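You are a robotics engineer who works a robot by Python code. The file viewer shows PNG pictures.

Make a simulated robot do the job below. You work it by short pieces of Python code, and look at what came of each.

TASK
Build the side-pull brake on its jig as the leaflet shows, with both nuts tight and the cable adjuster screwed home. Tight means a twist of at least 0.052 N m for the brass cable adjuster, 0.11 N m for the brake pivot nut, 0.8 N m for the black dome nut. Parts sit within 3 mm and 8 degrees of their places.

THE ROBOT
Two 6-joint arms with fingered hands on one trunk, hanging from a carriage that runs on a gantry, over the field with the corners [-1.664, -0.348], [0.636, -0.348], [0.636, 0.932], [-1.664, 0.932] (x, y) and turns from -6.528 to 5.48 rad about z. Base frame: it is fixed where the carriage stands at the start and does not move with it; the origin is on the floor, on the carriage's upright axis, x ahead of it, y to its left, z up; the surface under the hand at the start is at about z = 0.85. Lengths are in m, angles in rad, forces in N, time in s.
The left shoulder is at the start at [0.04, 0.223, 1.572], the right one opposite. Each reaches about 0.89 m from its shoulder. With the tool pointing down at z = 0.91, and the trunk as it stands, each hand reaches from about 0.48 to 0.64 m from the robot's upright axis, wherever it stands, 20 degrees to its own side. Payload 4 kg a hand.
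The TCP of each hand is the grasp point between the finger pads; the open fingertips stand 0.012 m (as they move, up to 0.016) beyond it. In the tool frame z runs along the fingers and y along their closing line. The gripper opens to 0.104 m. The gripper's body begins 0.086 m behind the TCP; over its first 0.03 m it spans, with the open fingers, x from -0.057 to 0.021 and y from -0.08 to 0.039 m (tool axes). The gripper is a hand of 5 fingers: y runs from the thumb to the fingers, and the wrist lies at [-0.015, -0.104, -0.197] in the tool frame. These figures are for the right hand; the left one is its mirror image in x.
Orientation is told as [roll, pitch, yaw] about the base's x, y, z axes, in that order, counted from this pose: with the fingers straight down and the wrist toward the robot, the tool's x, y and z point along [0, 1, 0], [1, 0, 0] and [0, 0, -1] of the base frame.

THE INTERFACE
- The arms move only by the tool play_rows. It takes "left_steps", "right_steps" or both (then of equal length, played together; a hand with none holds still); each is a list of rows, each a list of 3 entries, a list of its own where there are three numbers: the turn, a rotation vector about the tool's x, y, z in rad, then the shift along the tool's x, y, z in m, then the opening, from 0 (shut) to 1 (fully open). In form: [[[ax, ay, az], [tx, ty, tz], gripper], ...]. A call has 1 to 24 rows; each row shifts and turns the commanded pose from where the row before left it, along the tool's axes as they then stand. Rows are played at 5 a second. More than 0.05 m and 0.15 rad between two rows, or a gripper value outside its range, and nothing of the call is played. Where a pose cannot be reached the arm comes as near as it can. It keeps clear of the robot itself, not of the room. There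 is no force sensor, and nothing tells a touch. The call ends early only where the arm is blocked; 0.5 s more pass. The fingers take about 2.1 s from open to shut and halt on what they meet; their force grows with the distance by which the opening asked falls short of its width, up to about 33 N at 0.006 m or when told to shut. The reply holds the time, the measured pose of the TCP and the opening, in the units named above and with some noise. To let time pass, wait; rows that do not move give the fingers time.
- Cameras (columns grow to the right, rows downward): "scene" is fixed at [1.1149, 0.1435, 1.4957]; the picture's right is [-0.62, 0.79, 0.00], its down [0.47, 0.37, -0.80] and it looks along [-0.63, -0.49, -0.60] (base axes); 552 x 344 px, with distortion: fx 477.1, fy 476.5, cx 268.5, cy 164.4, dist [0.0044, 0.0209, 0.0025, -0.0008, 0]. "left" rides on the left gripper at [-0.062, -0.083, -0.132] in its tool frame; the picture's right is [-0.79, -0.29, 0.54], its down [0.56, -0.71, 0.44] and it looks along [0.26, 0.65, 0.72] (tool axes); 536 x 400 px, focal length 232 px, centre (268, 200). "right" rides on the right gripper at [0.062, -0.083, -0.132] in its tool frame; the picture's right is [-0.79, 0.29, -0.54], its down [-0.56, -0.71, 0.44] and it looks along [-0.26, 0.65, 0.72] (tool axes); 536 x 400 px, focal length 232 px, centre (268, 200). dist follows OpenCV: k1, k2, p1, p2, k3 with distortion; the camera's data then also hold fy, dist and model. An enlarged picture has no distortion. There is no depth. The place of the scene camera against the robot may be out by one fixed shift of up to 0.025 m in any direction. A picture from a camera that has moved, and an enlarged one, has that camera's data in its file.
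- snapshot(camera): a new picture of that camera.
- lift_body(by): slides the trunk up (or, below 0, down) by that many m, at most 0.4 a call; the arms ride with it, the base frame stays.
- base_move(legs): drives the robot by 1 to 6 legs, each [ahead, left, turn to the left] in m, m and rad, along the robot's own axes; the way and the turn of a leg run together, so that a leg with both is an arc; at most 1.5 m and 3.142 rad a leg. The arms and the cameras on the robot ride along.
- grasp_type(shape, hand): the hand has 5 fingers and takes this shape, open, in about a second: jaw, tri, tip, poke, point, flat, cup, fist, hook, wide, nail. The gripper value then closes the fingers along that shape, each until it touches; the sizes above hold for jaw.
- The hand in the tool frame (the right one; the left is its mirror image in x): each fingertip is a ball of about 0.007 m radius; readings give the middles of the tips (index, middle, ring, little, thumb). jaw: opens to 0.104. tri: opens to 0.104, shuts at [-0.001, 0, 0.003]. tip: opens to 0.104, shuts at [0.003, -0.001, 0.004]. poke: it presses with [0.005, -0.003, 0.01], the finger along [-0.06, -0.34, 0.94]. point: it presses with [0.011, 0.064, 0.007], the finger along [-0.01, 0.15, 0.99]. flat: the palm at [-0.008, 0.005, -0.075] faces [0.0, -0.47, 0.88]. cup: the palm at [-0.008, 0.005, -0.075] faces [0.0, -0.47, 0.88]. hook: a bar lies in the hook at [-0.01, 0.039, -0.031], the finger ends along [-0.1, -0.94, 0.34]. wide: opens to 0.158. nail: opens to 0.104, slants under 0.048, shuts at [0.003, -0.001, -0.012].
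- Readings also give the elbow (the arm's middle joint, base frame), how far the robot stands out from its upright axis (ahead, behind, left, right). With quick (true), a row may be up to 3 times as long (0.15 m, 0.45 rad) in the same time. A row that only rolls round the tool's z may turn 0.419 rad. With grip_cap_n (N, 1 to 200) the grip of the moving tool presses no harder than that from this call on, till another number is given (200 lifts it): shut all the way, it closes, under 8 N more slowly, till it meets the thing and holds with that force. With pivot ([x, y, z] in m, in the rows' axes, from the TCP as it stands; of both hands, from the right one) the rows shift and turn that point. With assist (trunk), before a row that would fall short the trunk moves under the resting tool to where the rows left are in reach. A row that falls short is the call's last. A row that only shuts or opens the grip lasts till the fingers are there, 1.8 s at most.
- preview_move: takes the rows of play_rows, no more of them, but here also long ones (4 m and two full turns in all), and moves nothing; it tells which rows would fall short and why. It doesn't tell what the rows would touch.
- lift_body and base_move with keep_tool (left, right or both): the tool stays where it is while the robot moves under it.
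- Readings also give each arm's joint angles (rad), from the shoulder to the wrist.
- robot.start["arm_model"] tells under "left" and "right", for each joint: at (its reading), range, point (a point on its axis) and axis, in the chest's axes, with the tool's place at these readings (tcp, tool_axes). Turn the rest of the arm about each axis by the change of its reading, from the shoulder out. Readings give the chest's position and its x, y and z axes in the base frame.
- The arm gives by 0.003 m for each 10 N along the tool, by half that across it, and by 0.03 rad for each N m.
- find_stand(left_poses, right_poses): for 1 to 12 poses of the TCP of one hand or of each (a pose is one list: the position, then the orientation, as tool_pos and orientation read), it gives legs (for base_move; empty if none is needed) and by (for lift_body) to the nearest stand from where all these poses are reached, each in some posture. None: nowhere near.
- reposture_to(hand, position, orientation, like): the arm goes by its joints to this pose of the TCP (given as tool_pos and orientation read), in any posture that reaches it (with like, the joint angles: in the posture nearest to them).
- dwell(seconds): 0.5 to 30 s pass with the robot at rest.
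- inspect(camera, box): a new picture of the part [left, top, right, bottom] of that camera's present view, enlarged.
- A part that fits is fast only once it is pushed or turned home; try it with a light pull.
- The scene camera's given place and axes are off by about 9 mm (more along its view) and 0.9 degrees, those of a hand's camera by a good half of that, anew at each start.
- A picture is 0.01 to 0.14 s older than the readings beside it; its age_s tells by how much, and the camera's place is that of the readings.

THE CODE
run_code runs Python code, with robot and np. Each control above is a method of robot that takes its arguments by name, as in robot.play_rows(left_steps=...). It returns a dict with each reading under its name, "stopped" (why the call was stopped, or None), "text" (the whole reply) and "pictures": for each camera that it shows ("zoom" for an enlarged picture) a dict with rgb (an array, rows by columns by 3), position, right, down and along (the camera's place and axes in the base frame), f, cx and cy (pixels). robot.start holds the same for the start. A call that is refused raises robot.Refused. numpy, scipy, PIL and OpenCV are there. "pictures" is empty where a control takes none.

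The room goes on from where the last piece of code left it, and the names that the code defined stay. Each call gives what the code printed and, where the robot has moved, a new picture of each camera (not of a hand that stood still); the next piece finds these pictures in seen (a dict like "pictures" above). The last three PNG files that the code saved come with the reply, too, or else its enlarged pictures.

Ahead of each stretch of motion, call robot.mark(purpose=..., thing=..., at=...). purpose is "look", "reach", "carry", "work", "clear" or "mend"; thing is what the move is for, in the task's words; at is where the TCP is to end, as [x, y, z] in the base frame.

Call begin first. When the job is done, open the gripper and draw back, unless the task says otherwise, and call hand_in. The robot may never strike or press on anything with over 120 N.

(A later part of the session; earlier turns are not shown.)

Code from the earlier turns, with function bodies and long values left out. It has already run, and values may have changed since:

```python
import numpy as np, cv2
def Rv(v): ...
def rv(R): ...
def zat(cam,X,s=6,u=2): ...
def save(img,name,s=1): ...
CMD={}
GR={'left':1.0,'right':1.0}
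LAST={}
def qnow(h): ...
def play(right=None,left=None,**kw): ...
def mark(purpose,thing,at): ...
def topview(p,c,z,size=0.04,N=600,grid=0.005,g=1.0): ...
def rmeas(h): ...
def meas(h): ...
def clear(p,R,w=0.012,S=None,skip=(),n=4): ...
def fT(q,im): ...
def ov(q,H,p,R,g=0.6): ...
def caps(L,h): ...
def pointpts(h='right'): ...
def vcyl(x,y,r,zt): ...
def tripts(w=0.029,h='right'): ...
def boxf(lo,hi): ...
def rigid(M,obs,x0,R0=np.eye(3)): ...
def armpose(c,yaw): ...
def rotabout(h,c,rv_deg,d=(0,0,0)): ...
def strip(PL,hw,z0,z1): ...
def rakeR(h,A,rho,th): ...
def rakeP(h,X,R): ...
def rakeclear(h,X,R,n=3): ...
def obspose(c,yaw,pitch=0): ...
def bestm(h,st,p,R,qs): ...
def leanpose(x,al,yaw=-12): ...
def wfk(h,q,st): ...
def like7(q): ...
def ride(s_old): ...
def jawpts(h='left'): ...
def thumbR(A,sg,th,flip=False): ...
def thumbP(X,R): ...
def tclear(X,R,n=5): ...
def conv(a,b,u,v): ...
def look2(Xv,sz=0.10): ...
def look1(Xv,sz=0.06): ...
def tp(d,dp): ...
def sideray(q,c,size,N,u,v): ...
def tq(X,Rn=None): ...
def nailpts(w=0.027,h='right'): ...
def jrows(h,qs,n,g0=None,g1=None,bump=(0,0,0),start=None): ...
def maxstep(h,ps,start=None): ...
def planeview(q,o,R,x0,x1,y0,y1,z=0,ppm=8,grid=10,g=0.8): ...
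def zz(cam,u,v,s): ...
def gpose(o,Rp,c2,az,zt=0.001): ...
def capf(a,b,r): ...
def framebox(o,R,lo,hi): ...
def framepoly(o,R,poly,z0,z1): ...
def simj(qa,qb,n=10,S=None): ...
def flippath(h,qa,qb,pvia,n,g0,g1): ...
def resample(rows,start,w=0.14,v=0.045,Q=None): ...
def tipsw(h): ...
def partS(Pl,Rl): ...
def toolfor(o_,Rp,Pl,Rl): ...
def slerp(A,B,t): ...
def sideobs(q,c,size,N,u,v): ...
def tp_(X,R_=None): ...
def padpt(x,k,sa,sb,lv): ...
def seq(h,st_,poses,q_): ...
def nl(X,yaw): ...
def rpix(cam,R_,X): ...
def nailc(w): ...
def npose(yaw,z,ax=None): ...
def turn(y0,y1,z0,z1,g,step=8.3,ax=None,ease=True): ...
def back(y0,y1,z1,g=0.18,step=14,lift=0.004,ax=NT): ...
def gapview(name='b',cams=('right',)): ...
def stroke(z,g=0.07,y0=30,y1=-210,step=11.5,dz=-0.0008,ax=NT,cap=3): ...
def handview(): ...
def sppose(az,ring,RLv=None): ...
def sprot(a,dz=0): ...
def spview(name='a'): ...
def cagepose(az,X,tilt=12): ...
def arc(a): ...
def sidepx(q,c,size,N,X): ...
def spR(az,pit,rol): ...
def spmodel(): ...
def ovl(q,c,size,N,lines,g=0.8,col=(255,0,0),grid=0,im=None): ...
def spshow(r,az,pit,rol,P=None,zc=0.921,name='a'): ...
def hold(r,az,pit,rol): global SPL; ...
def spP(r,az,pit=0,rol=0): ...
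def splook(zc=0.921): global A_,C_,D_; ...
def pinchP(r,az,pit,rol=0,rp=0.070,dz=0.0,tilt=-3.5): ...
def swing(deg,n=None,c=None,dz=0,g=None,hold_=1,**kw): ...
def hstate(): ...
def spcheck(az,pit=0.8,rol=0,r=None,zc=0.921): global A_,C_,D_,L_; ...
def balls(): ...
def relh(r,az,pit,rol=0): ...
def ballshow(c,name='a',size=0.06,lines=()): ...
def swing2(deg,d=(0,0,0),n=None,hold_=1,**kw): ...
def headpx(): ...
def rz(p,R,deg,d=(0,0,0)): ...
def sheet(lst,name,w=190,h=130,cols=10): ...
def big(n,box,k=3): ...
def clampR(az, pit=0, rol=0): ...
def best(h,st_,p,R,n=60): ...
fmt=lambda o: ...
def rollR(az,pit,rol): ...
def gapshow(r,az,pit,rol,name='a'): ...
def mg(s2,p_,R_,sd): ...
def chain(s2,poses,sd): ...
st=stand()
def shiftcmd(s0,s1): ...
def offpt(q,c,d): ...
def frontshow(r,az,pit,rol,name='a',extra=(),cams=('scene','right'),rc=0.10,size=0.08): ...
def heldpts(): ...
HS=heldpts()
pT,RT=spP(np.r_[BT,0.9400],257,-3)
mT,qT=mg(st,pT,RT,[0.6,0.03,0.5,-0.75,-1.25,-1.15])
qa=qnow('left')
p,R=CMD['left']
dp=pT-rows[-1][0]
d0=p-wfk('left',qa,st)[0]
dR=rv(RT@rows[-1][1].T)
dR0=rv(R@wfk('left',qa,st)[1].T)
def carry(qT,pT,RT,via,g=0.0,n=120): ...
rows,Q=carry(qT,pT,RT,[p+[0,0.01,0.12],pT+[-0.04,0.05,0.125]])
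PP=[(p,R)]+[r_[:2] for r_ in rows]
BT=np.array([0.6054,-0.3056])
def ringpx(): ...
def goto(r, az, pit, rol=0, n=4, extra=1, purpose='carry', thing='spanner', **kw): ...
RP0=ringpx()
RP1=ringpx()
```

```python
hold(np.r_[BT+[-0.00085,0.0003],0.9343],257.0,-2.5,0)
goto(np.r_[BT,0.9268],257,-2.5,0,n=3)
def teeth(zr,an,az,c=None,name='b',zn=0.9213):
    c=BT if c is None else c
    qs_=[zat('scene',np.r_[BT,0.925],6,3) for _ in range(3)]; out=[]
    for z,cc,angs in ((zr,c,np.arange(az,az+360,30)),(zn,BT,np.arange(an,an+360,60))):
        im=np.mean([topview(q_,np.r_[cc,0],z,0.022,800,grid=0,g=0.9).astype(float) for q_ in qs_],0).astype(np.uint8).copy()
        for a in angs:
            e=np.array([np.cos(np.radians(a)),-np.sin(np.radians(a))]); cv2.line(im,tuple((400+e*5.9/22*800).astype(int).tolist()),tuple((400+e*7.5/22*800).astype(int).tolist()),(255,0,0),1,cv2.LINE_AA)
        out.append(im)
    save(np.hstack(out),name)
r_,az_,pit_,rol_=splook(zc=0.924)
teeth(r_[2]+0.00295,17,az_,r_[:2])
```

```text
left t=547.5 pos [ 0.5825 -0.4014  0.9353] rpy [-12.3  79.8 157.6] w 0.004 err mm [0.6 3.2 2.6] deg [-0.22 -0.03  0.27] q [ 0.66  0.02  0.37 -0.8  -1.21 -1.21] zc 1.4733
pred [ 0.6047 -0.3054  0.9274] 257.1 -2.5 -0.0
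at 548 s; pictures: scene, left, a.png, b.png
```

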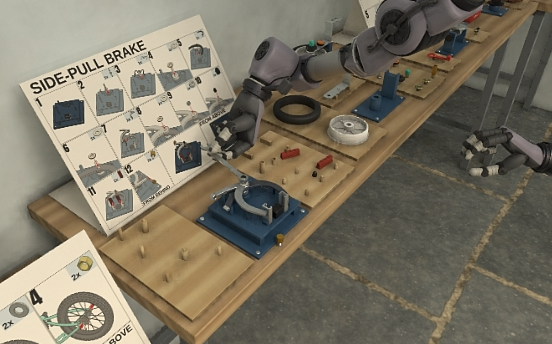

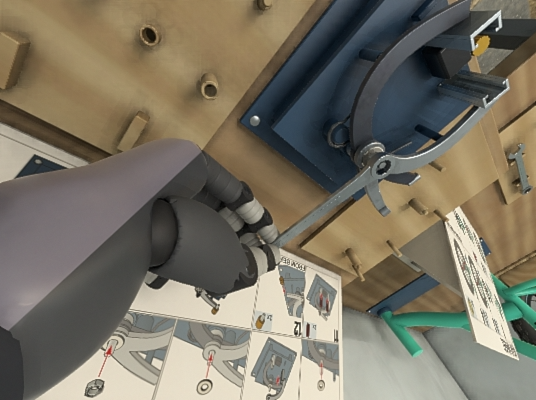

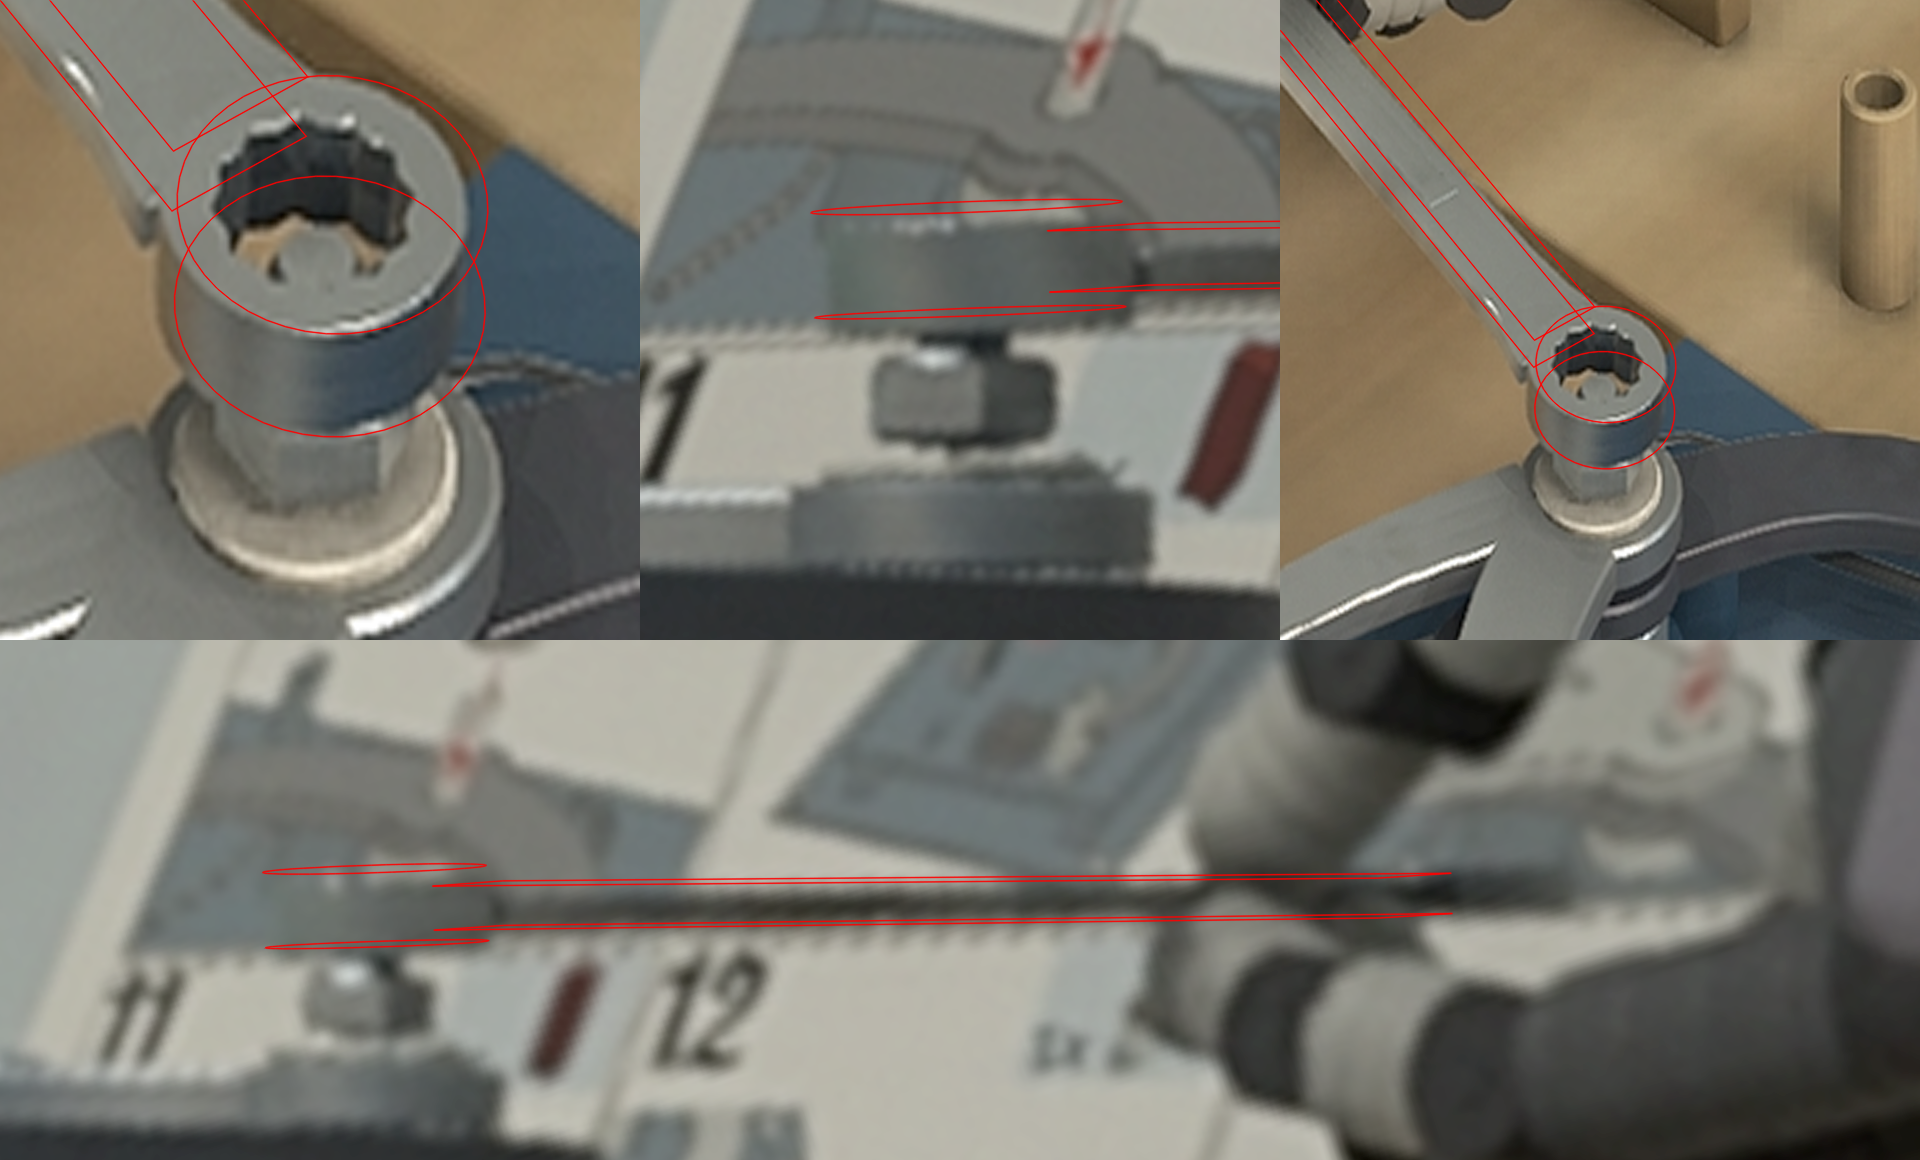

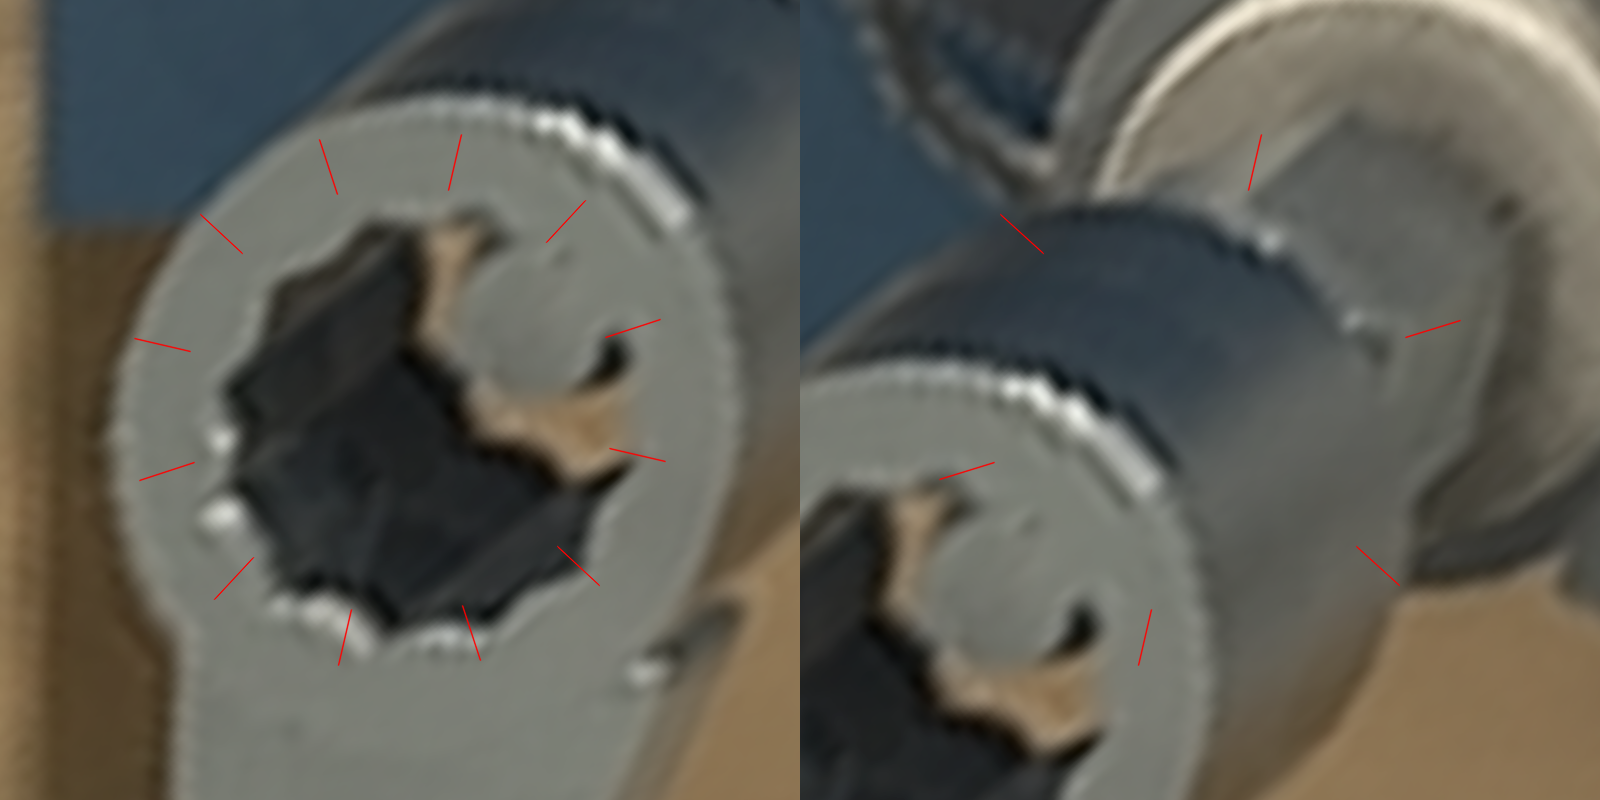

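```python
hold(np.r_[BT+[-0.0005,-0.0005],0.9265],258.3,-2.5,0)
RP0=ringpx()
goto(np.r_[BT,0.9200],257.5,-2.5,0,n=4)
print(LAST['left_fingertips'])
r_,az_,pit_,rol_=splook(zc=0.921)
RP1=ringpx(); save(np.hstack([RP0,RP1,RP0//2+RP1//2]),'b')
```

```text
left t=549.0 pos [ 0.5811 -0.4021  0.9274] rpy [-13.   79.8 155.9] w 0.0033 err mm [0.1 1.8 1.1] deg [-0.12 -0.1   0.08] q [ 0.67  0.01  0.32 -0.82 -1.18 -1.18] zc 1.4733
[[-0.0056, 0.006, 0.003], [0.0099, 0.0062, 0.0025], [0.0268, -0.0042, -0.0657], [0.0431, -0.0068, -0.0698], [-0.001, 0.002, -0.0009]]
pred [ 0.6052 -0.3071  0.9188] 257.3 -2.4 0.0
at 550 s; pictures: scene, left, a.png, b.png
```

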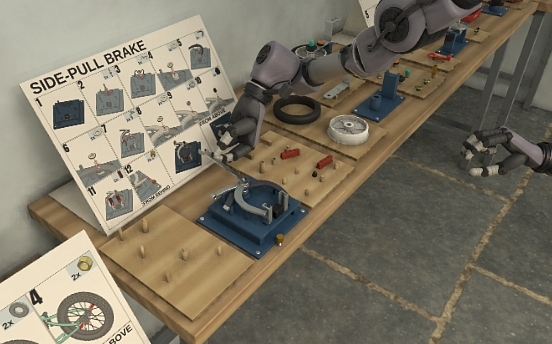

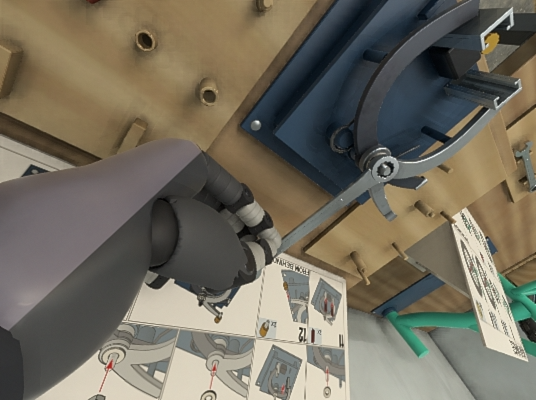

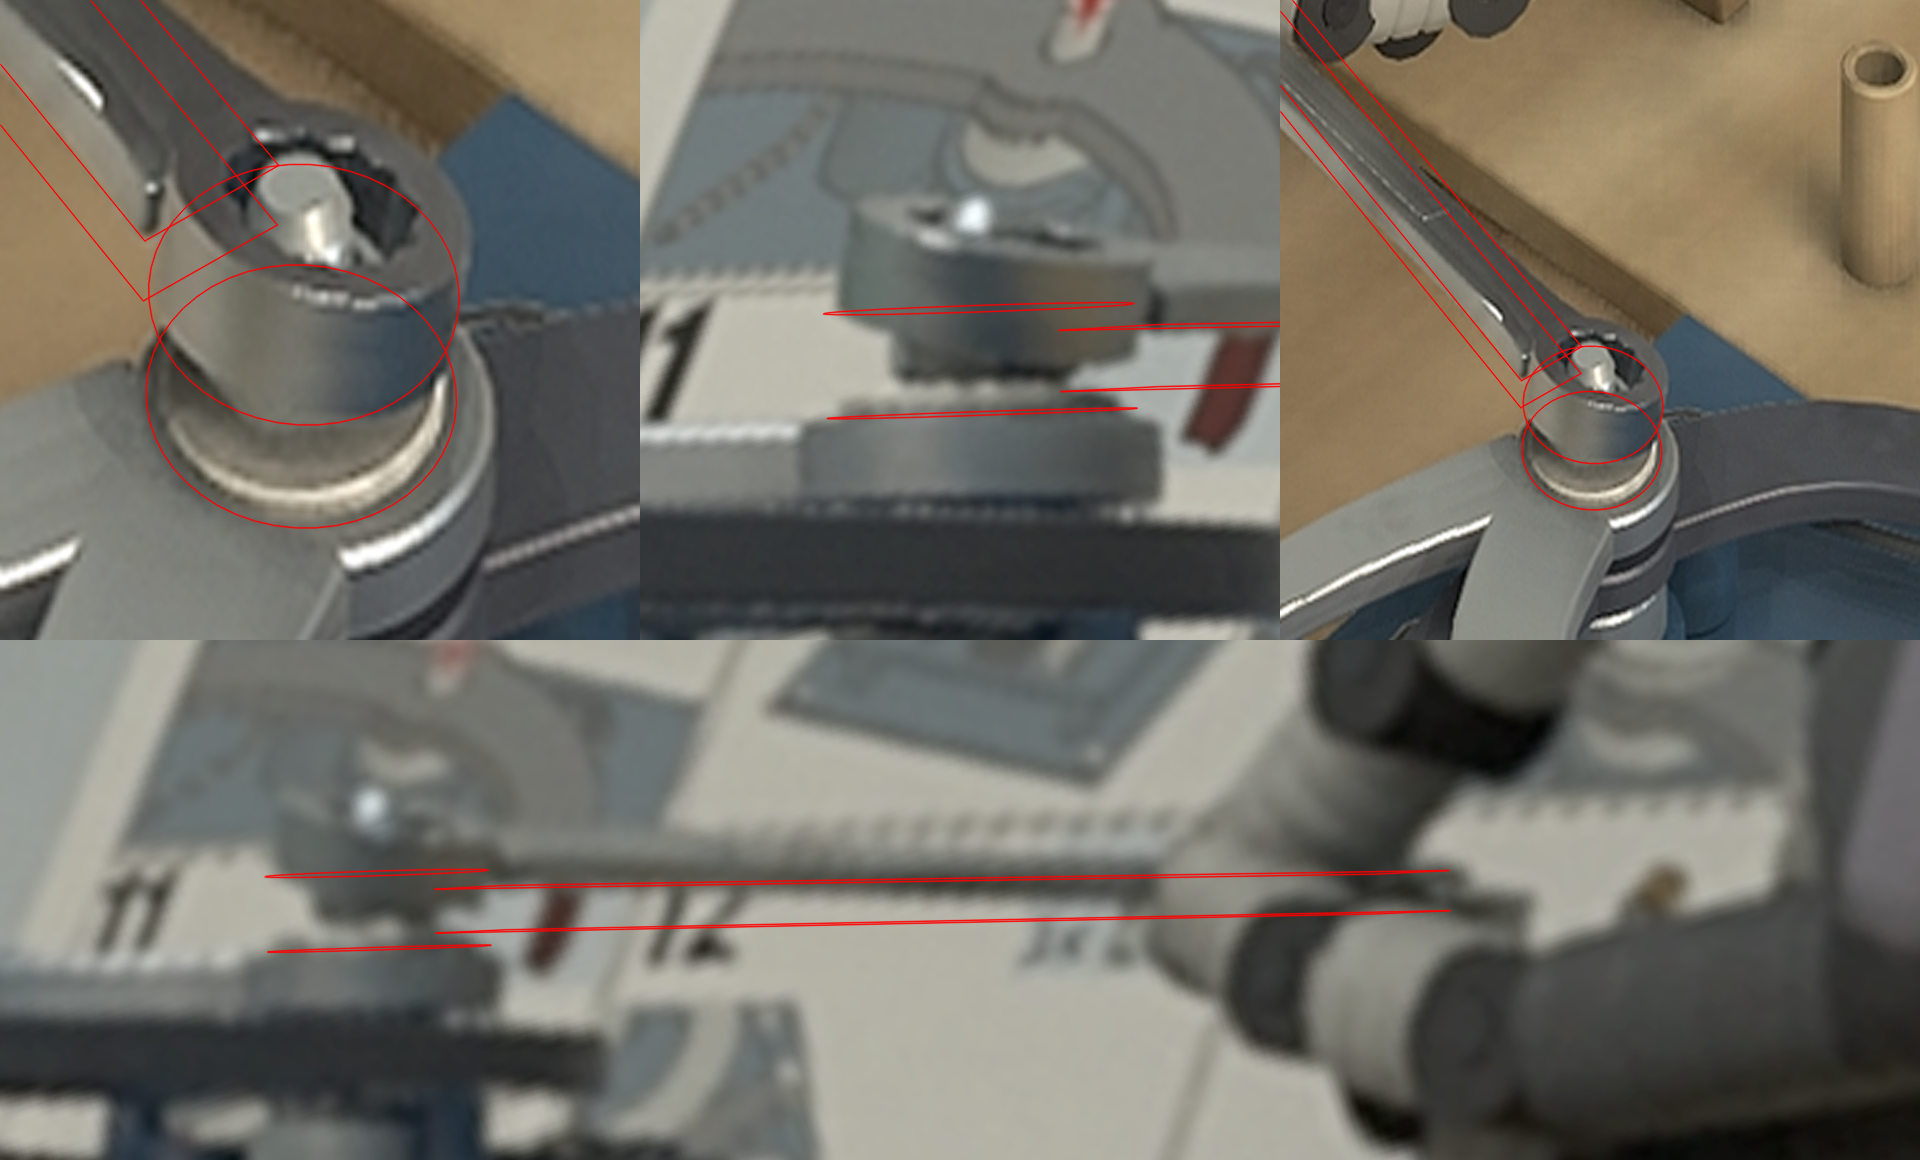

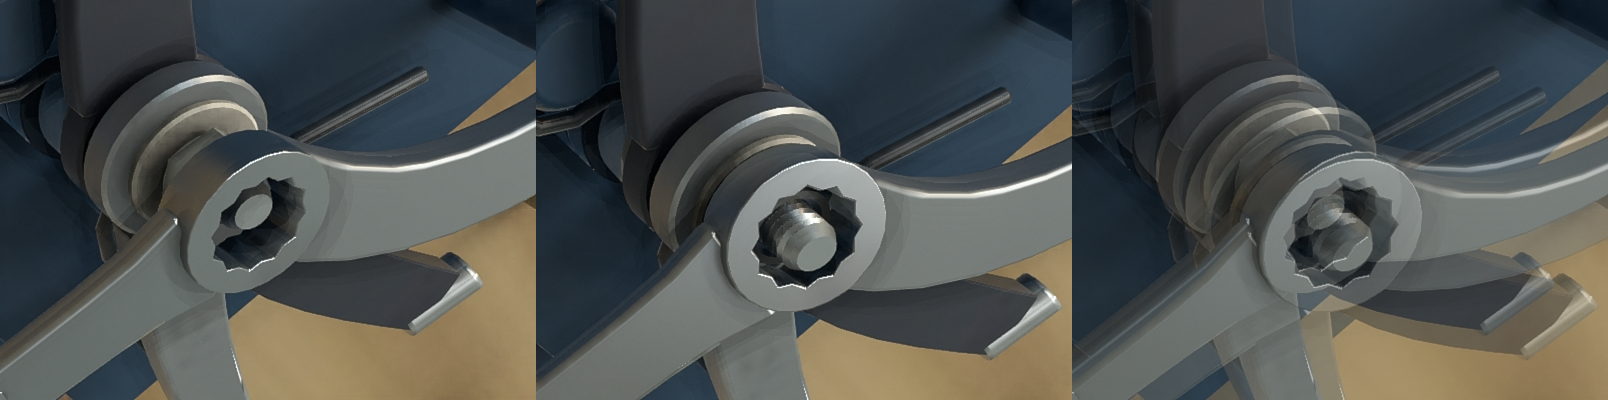

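```python
import inspect as _insp
B=balls(); print(B.round(4)); pm,Rm=meas('left'); print(pm.round(4), Rm.round(3)); print(CMD['left'][0].round(4))
c_=B.mean(0)
S_=zat('scene',c_,5,2); Rr_=zat('right',c_,5,2); L_=zat('left',c_,2,2)
def fit(im,h=640): return cv2.resize(im,None,fx=h/im.shape[0],fy=h/im.shape[0],interpolation=cv2.INTER_CUBIC)
gm=lambda im,g=0.7:(255*(im/255.)**g).astype(np.uint8)
save(gm(np.hstack([fit(S_['rgb']),fit(Rr_['rgb'])])),'a')
save(gm(fit(L_['rgb'],900)),'b')
S2=zat('scene',(c_+np.r_[BT,0.92])/2,3,2); R2=zat('right',(c_+np.r_[BT,0.92])/2,3,2)
save(gm(np.hstack([fit(S2['rgb']),fit(R2['rgb'])])),'c')
```

```text
[[ 0.5842 -0.3967  0.9212]
 [ 0.5806 -0.4118  0.9204]
 [ 0.5801 -0.4008  0.9256]]
[ 0.5811 -0.4021  0.9274] [[-0.195 -0.162  0.967]
 [-0.98   0.072 -0.186]
 [-0.04  -0.984 -0.172]]
[ 0.581  -0.4038  0.9262]
at 550 s; pictures: a.png, b.png, c.png
```

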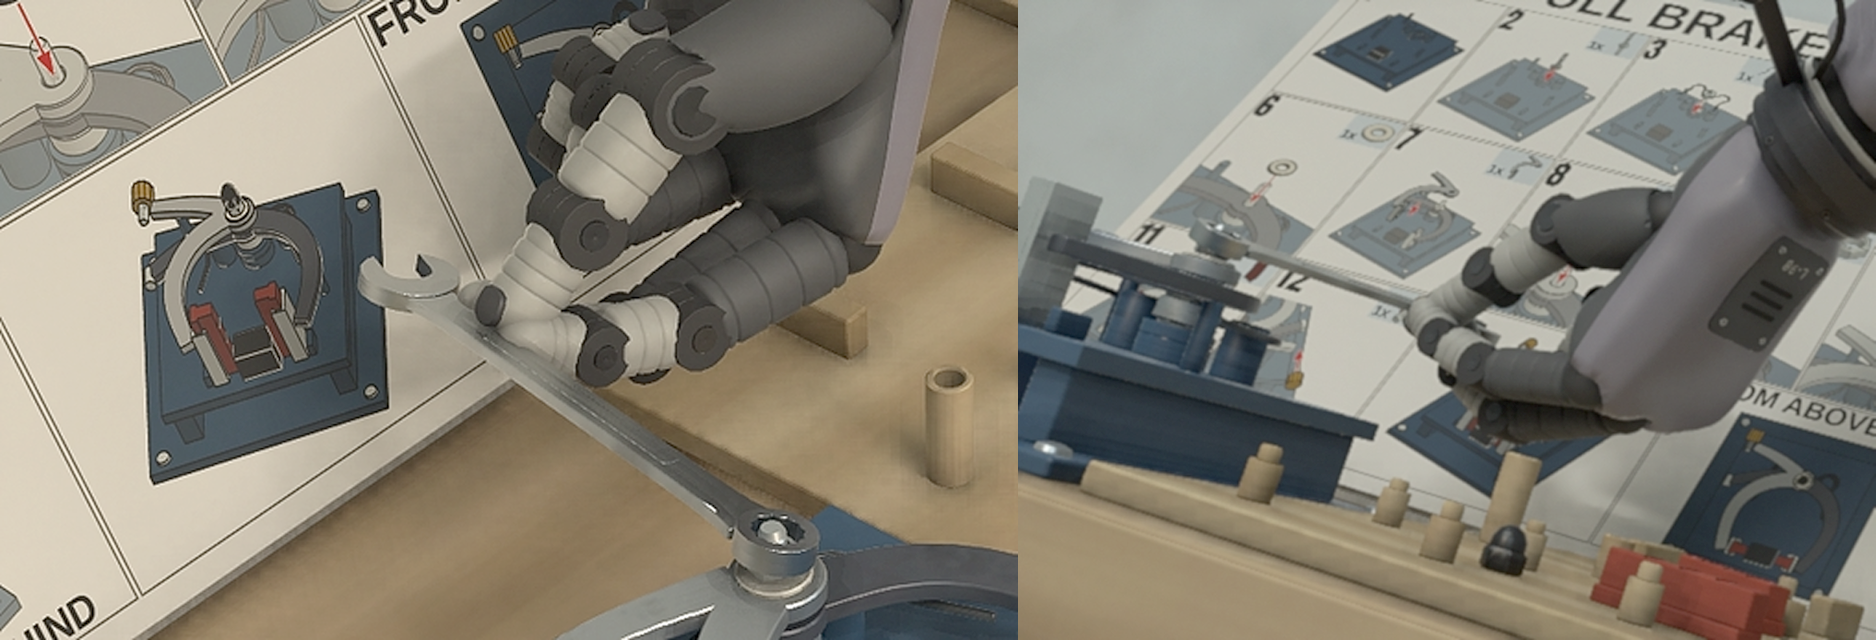

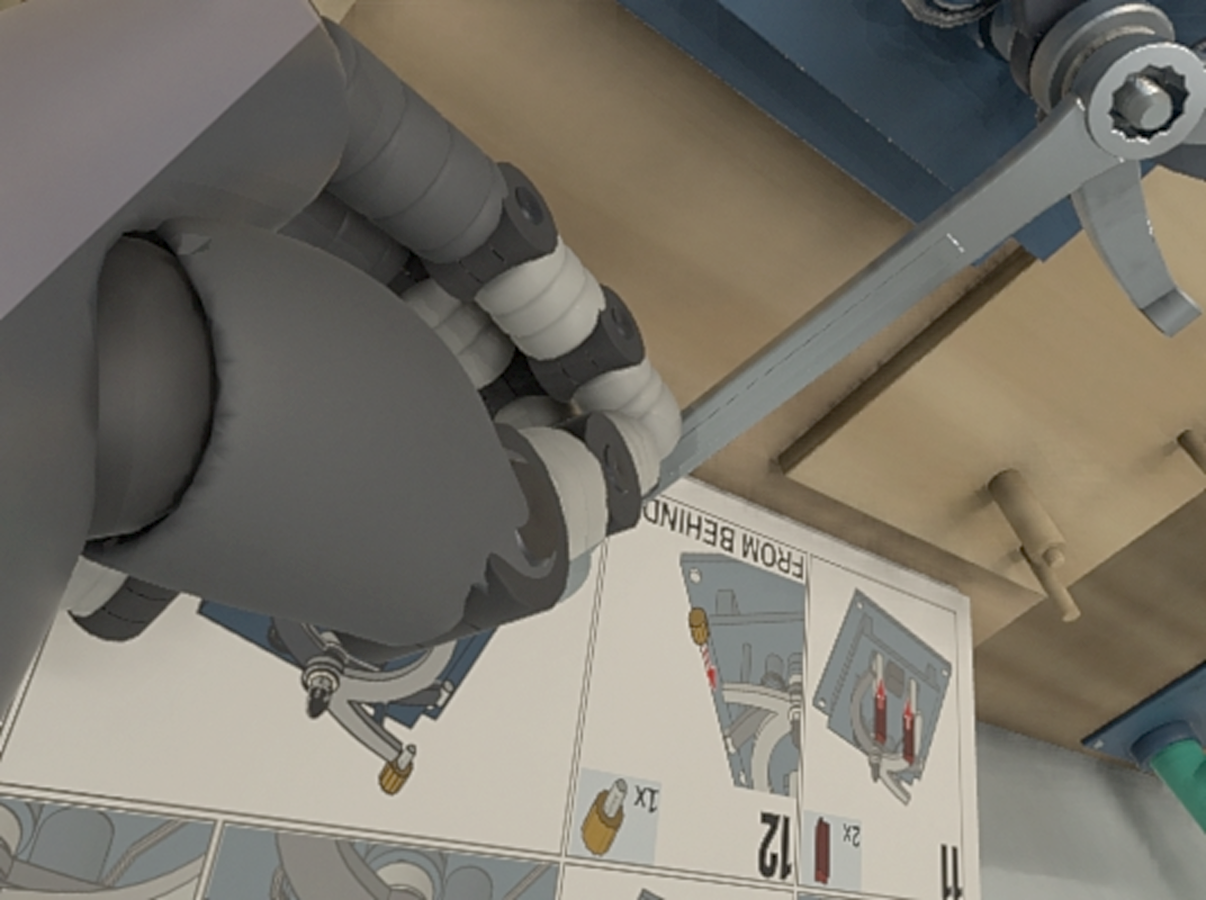

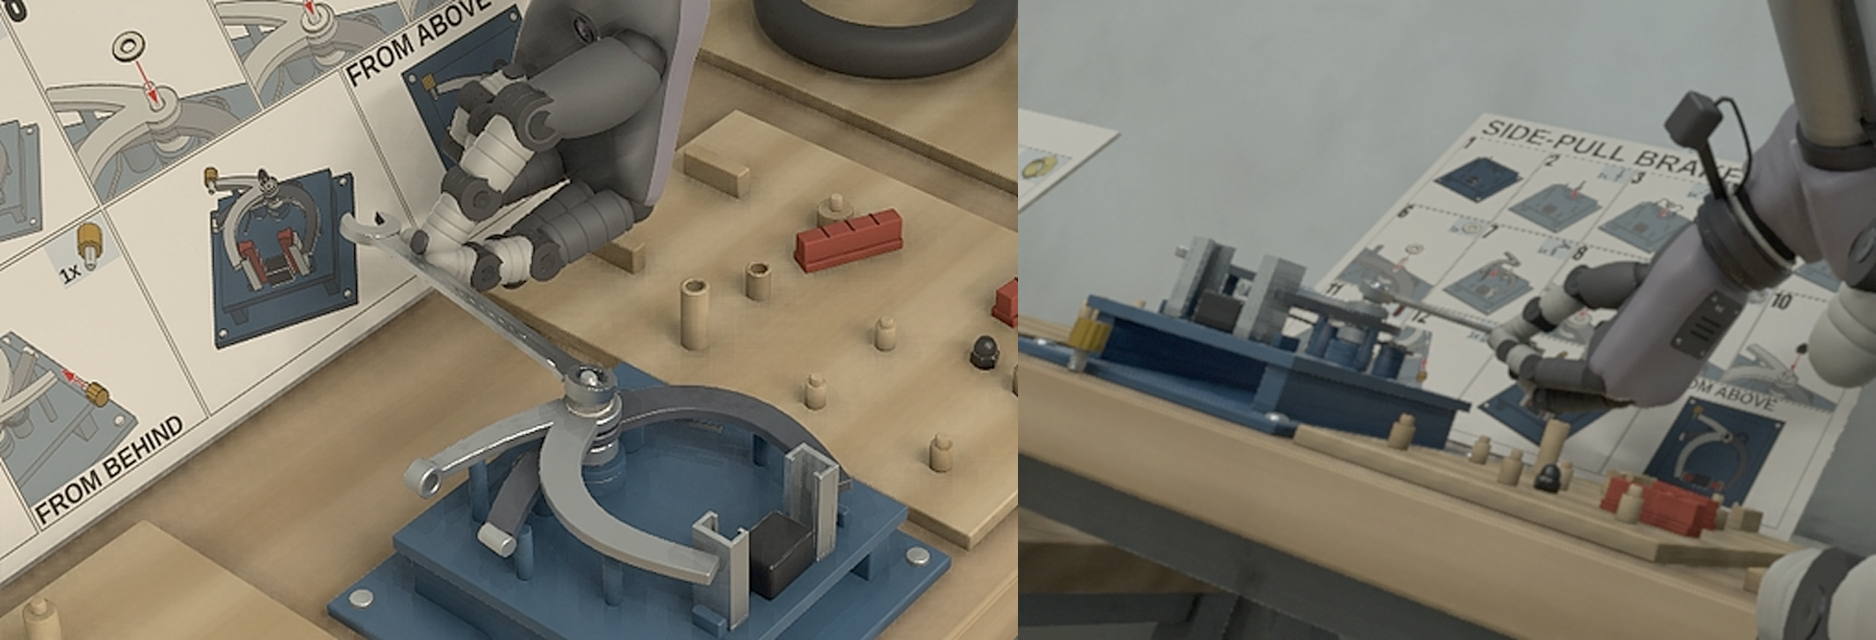

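```python
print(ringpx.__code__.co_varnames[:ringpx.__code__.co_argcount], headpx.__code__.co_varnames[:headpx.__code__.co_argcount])
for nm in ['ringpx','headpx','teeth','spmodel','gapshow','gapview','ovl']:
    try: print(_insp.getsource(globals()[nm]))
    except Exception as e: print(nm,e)
r_=np.r_[BT+[0,-0.001],0.9235]
spcheck(261,1,-10,r=r_,zc=0.923)
frontshow(r_,261,1,-10,name='c',extra=balls())
```

```text
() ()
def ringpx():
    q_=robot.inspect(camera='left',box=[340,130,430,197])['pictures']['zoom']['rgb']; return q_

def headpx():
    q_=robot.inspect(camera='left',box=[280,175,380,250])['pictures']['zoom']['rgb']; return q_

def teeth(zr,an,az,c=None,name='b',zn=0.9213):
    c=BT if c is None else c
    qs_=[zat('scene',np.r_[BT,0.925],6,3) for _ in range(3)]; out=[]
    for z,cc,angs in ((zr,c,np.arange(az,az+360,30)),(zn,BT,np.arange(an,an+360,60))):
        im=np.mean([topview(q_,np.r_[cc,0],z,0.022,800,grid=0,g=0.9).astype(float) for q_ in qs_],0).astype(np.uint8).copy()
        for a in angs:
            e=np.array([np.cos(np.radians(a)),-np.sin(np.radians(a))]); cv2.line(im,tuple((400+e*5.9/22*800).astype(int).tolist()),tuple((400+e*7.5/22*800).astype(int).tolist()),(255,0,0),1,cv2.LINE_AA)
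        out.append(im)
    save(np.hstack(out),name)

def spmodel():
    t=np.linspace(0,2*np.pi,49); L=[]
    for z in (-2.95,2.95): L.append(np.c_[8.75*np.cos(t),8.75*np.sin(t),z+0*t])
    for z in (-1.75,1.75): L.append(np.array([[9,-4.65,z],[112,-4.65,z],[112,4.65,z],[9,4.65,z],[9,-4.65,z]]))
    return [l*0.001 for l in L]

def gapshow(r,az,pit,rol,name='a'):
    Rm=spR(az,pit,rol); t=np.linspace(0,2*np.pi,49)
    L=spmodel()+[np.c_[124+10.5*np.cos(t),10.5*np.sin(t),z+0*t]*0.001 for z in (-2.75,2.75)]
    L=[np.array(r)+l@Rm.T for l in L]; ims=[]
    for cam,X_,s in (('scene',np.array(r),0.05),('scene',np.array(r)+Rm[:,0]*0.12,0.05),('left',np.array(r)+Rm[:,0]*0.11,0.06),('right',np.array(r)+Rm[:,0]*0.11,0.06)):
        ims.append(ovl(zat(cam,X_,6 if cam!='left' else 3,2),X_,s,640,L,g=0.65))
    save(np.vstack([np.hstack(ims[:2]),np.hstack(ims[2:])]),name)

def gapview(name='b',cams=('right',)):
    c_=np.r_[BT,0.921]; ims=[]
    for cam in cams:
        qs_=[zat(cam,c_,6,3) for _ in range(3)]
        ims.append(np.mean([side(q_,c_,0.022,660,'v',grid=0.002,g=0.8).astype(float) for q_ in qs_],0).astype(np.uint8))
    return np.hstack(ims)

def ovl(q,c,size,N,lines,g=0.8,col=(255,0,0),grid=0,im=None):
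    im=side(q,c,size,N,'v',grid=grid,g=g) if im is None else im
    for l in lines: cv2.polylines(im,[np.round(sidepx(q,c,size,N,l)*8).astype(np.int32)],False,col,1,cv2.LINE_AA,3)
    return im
at 550 s; pictures: a.png, b.png, c.png
```

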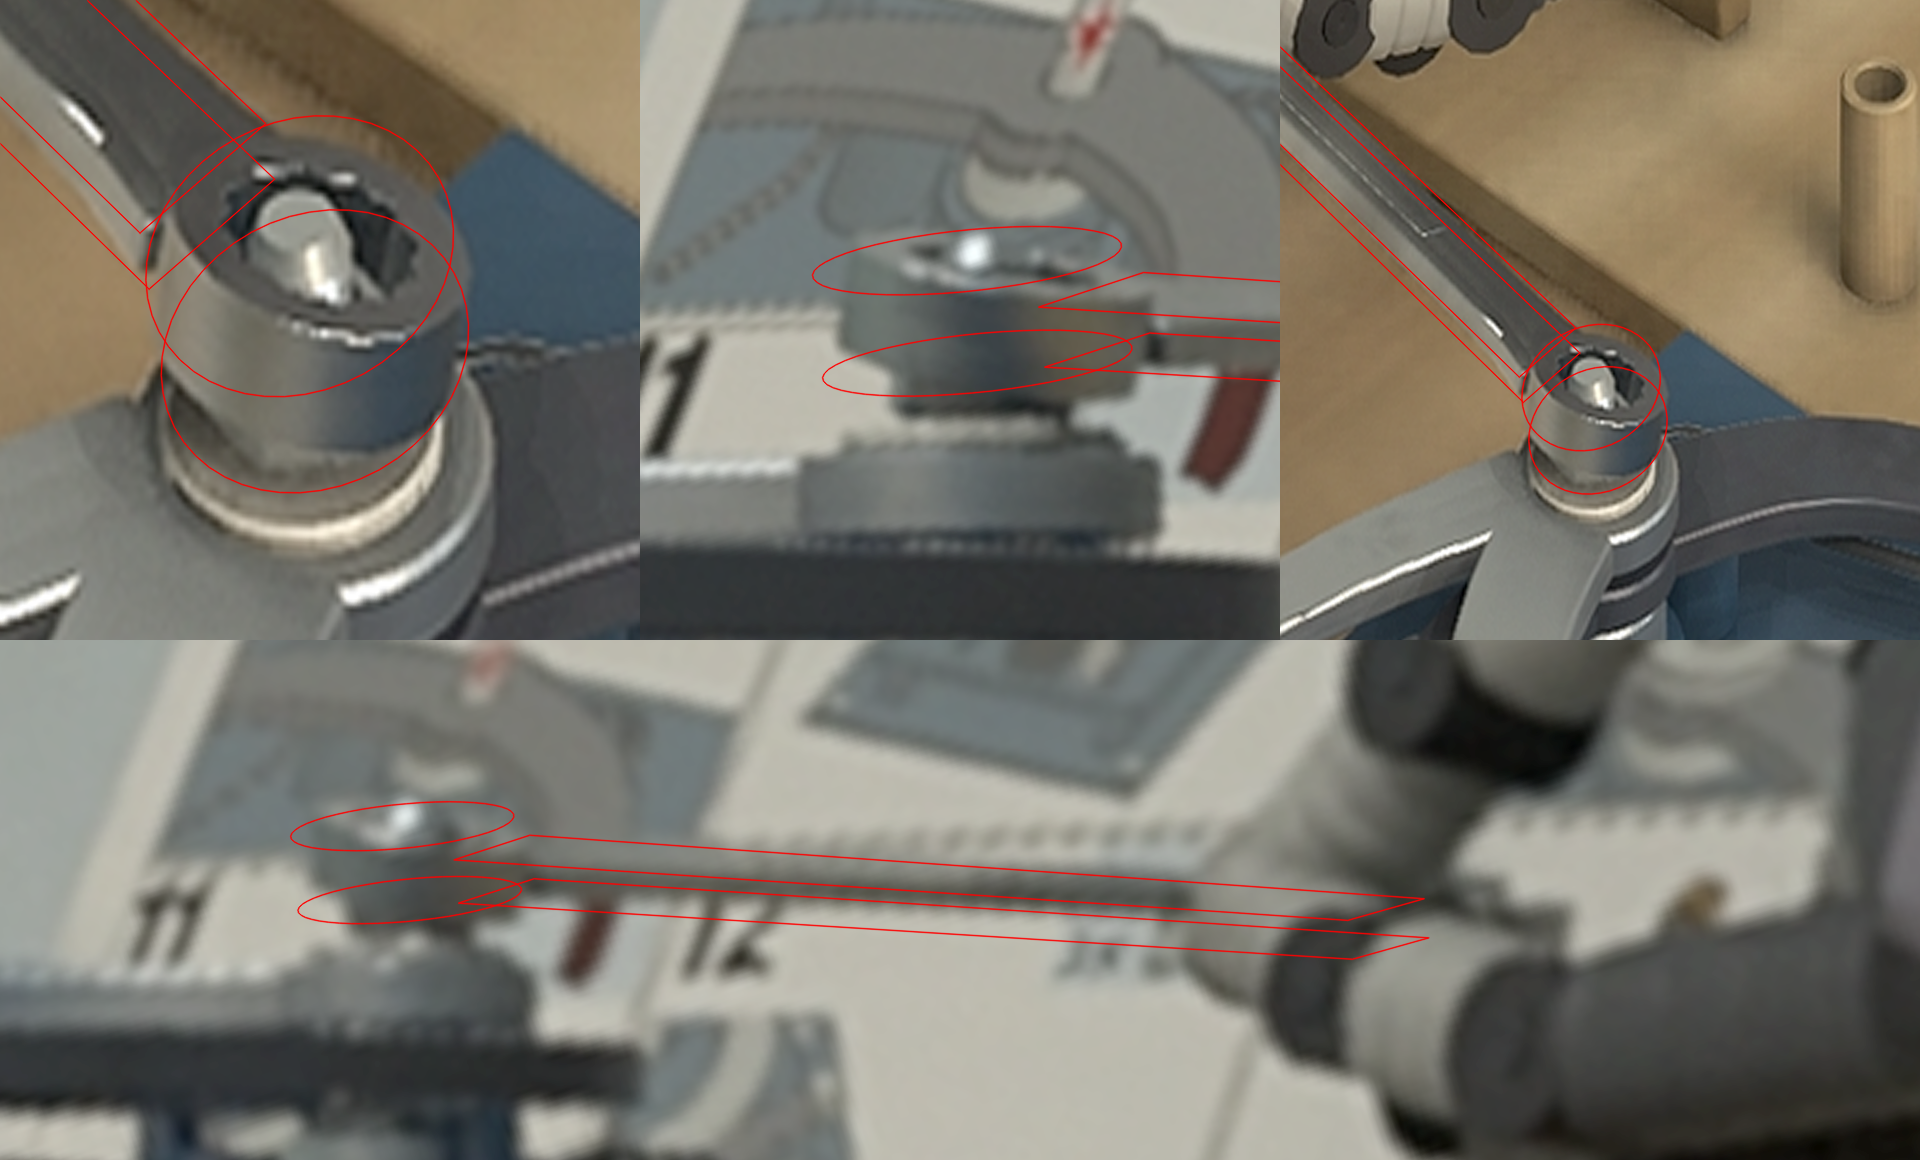

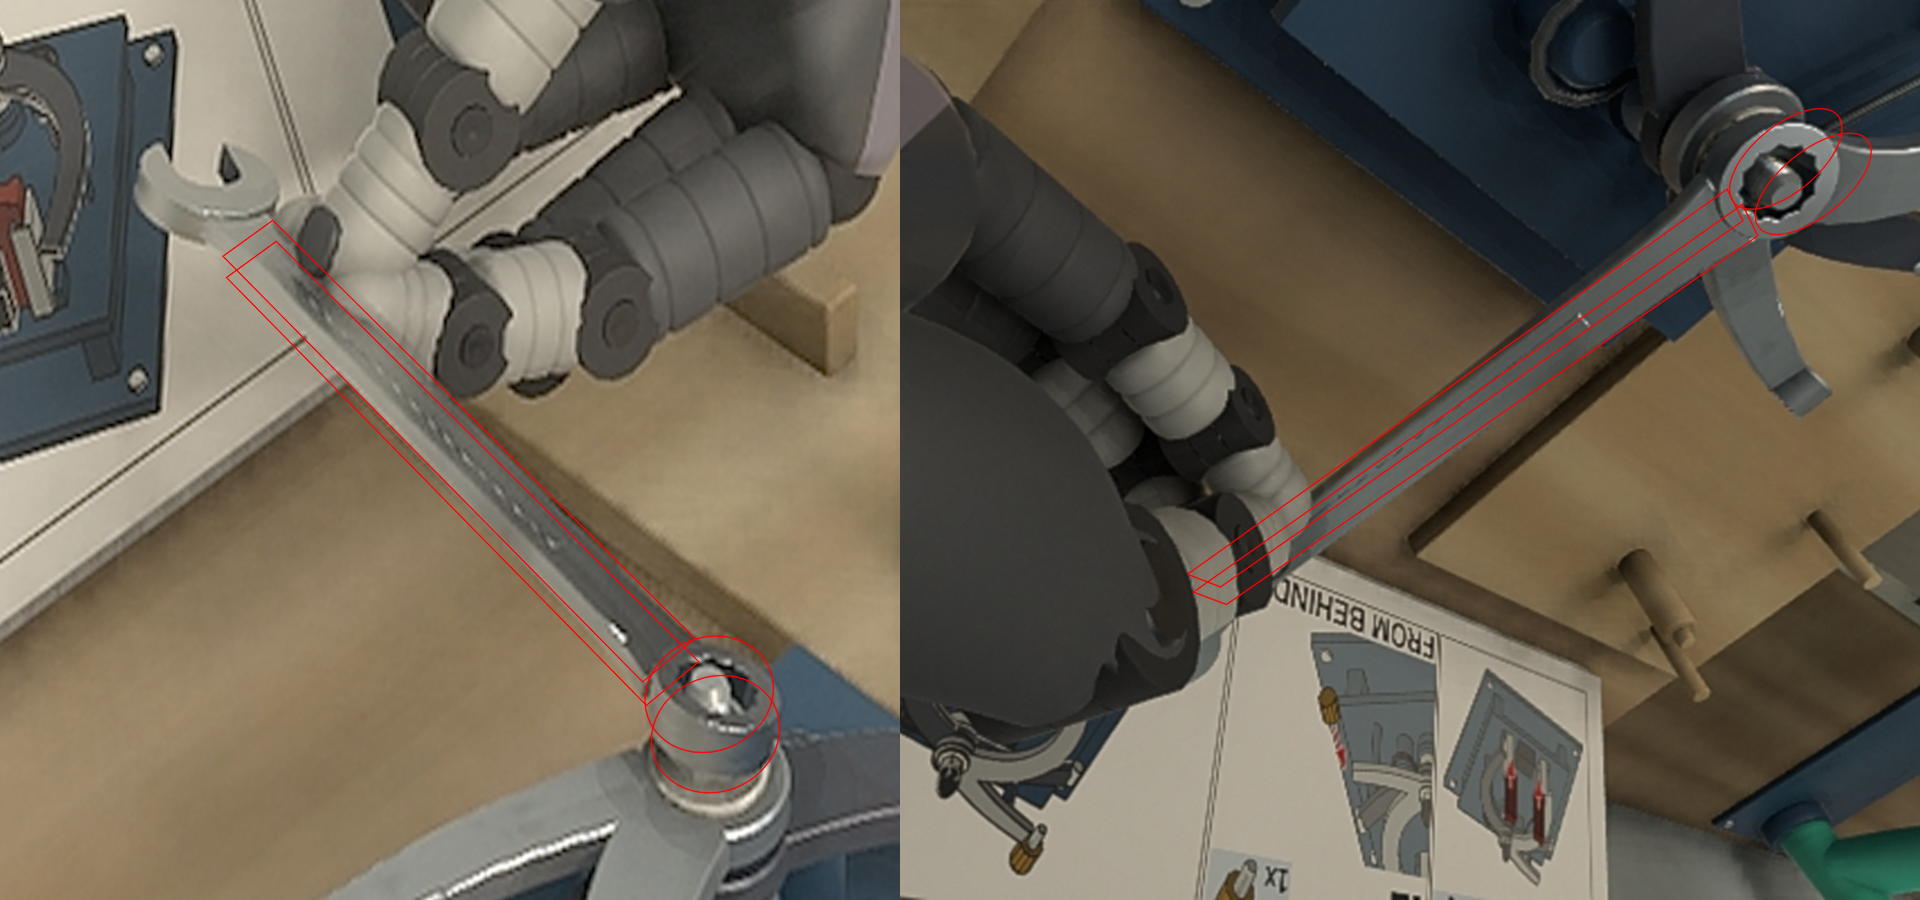

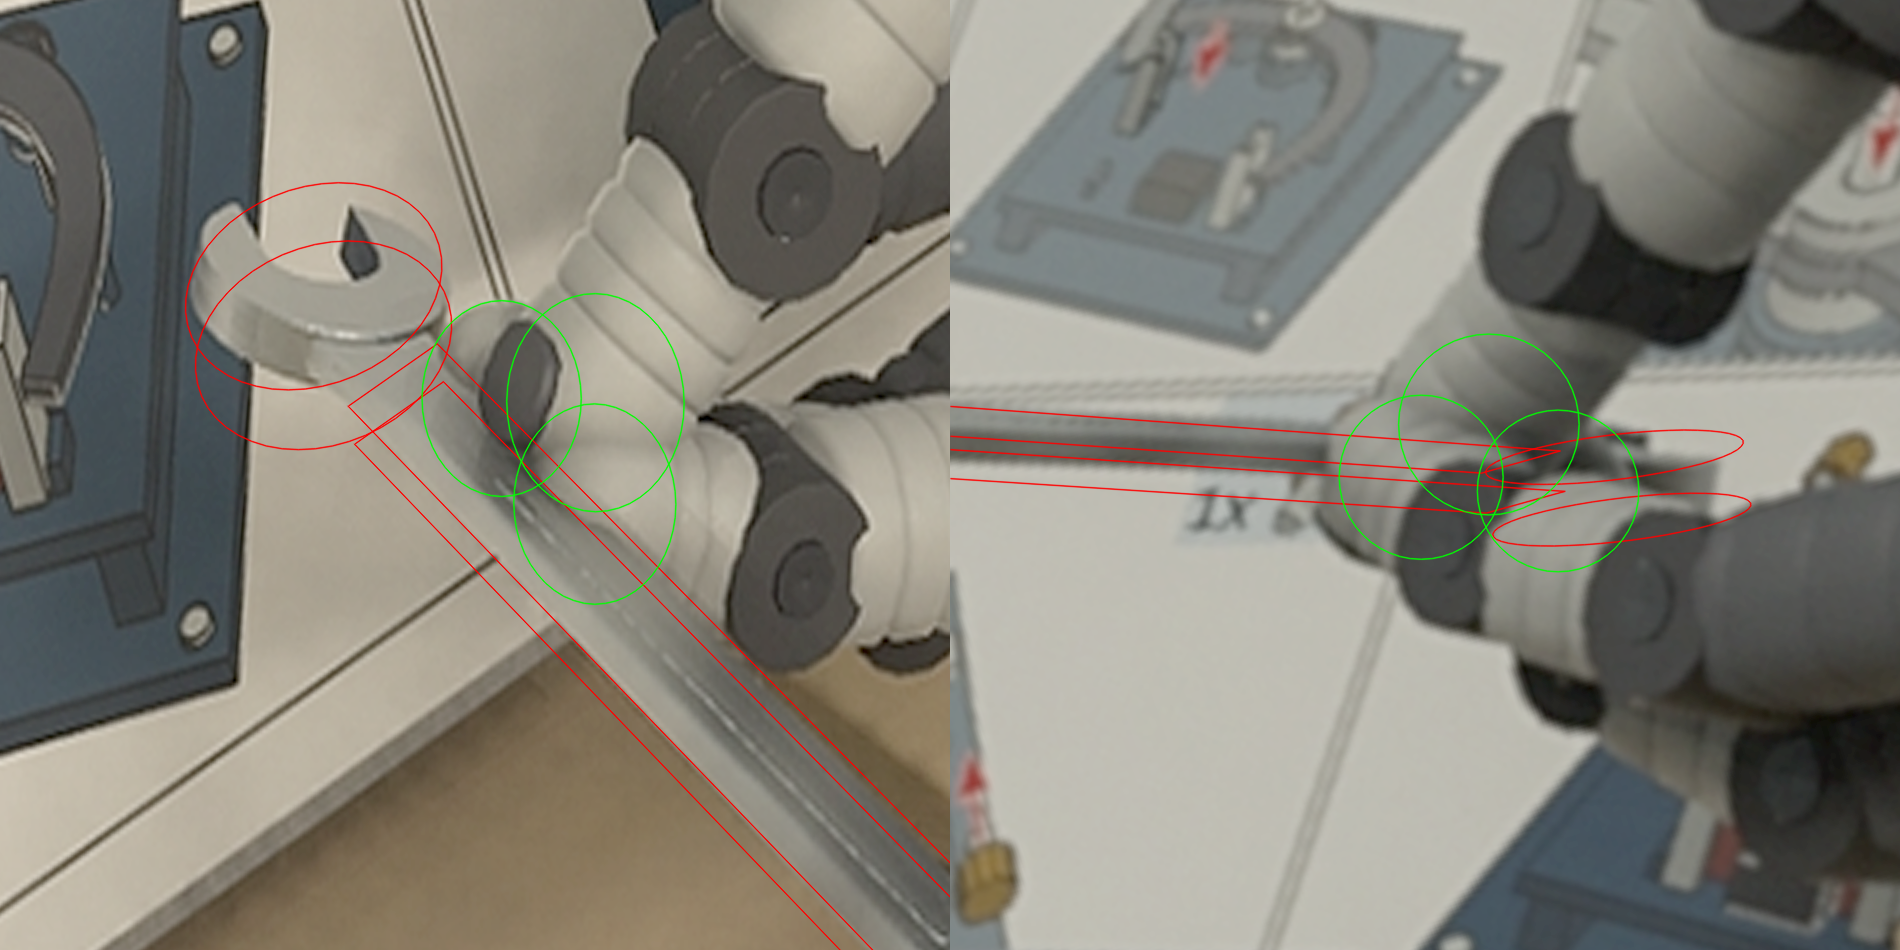

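```python
r_=np.r_[BT+[-0.001,-0.001],0.9233]
spcheck(261,-0.3,15,r=r_,zc=0.923)
frontshow(r_,261,-0.3,15,name='c',extra=balls()); relh(r_,261,-0.3,15)
```

```text
idx,mid,thumb in spanner frame (mm)
 [[ 92.1  -6.4  -1. ]
 [107.6  -7.7  -1.5]
 [ 96.8  -8.5   4.1]] 0.0033
at 550 s; pictures: a.png, b.png, c.png
```

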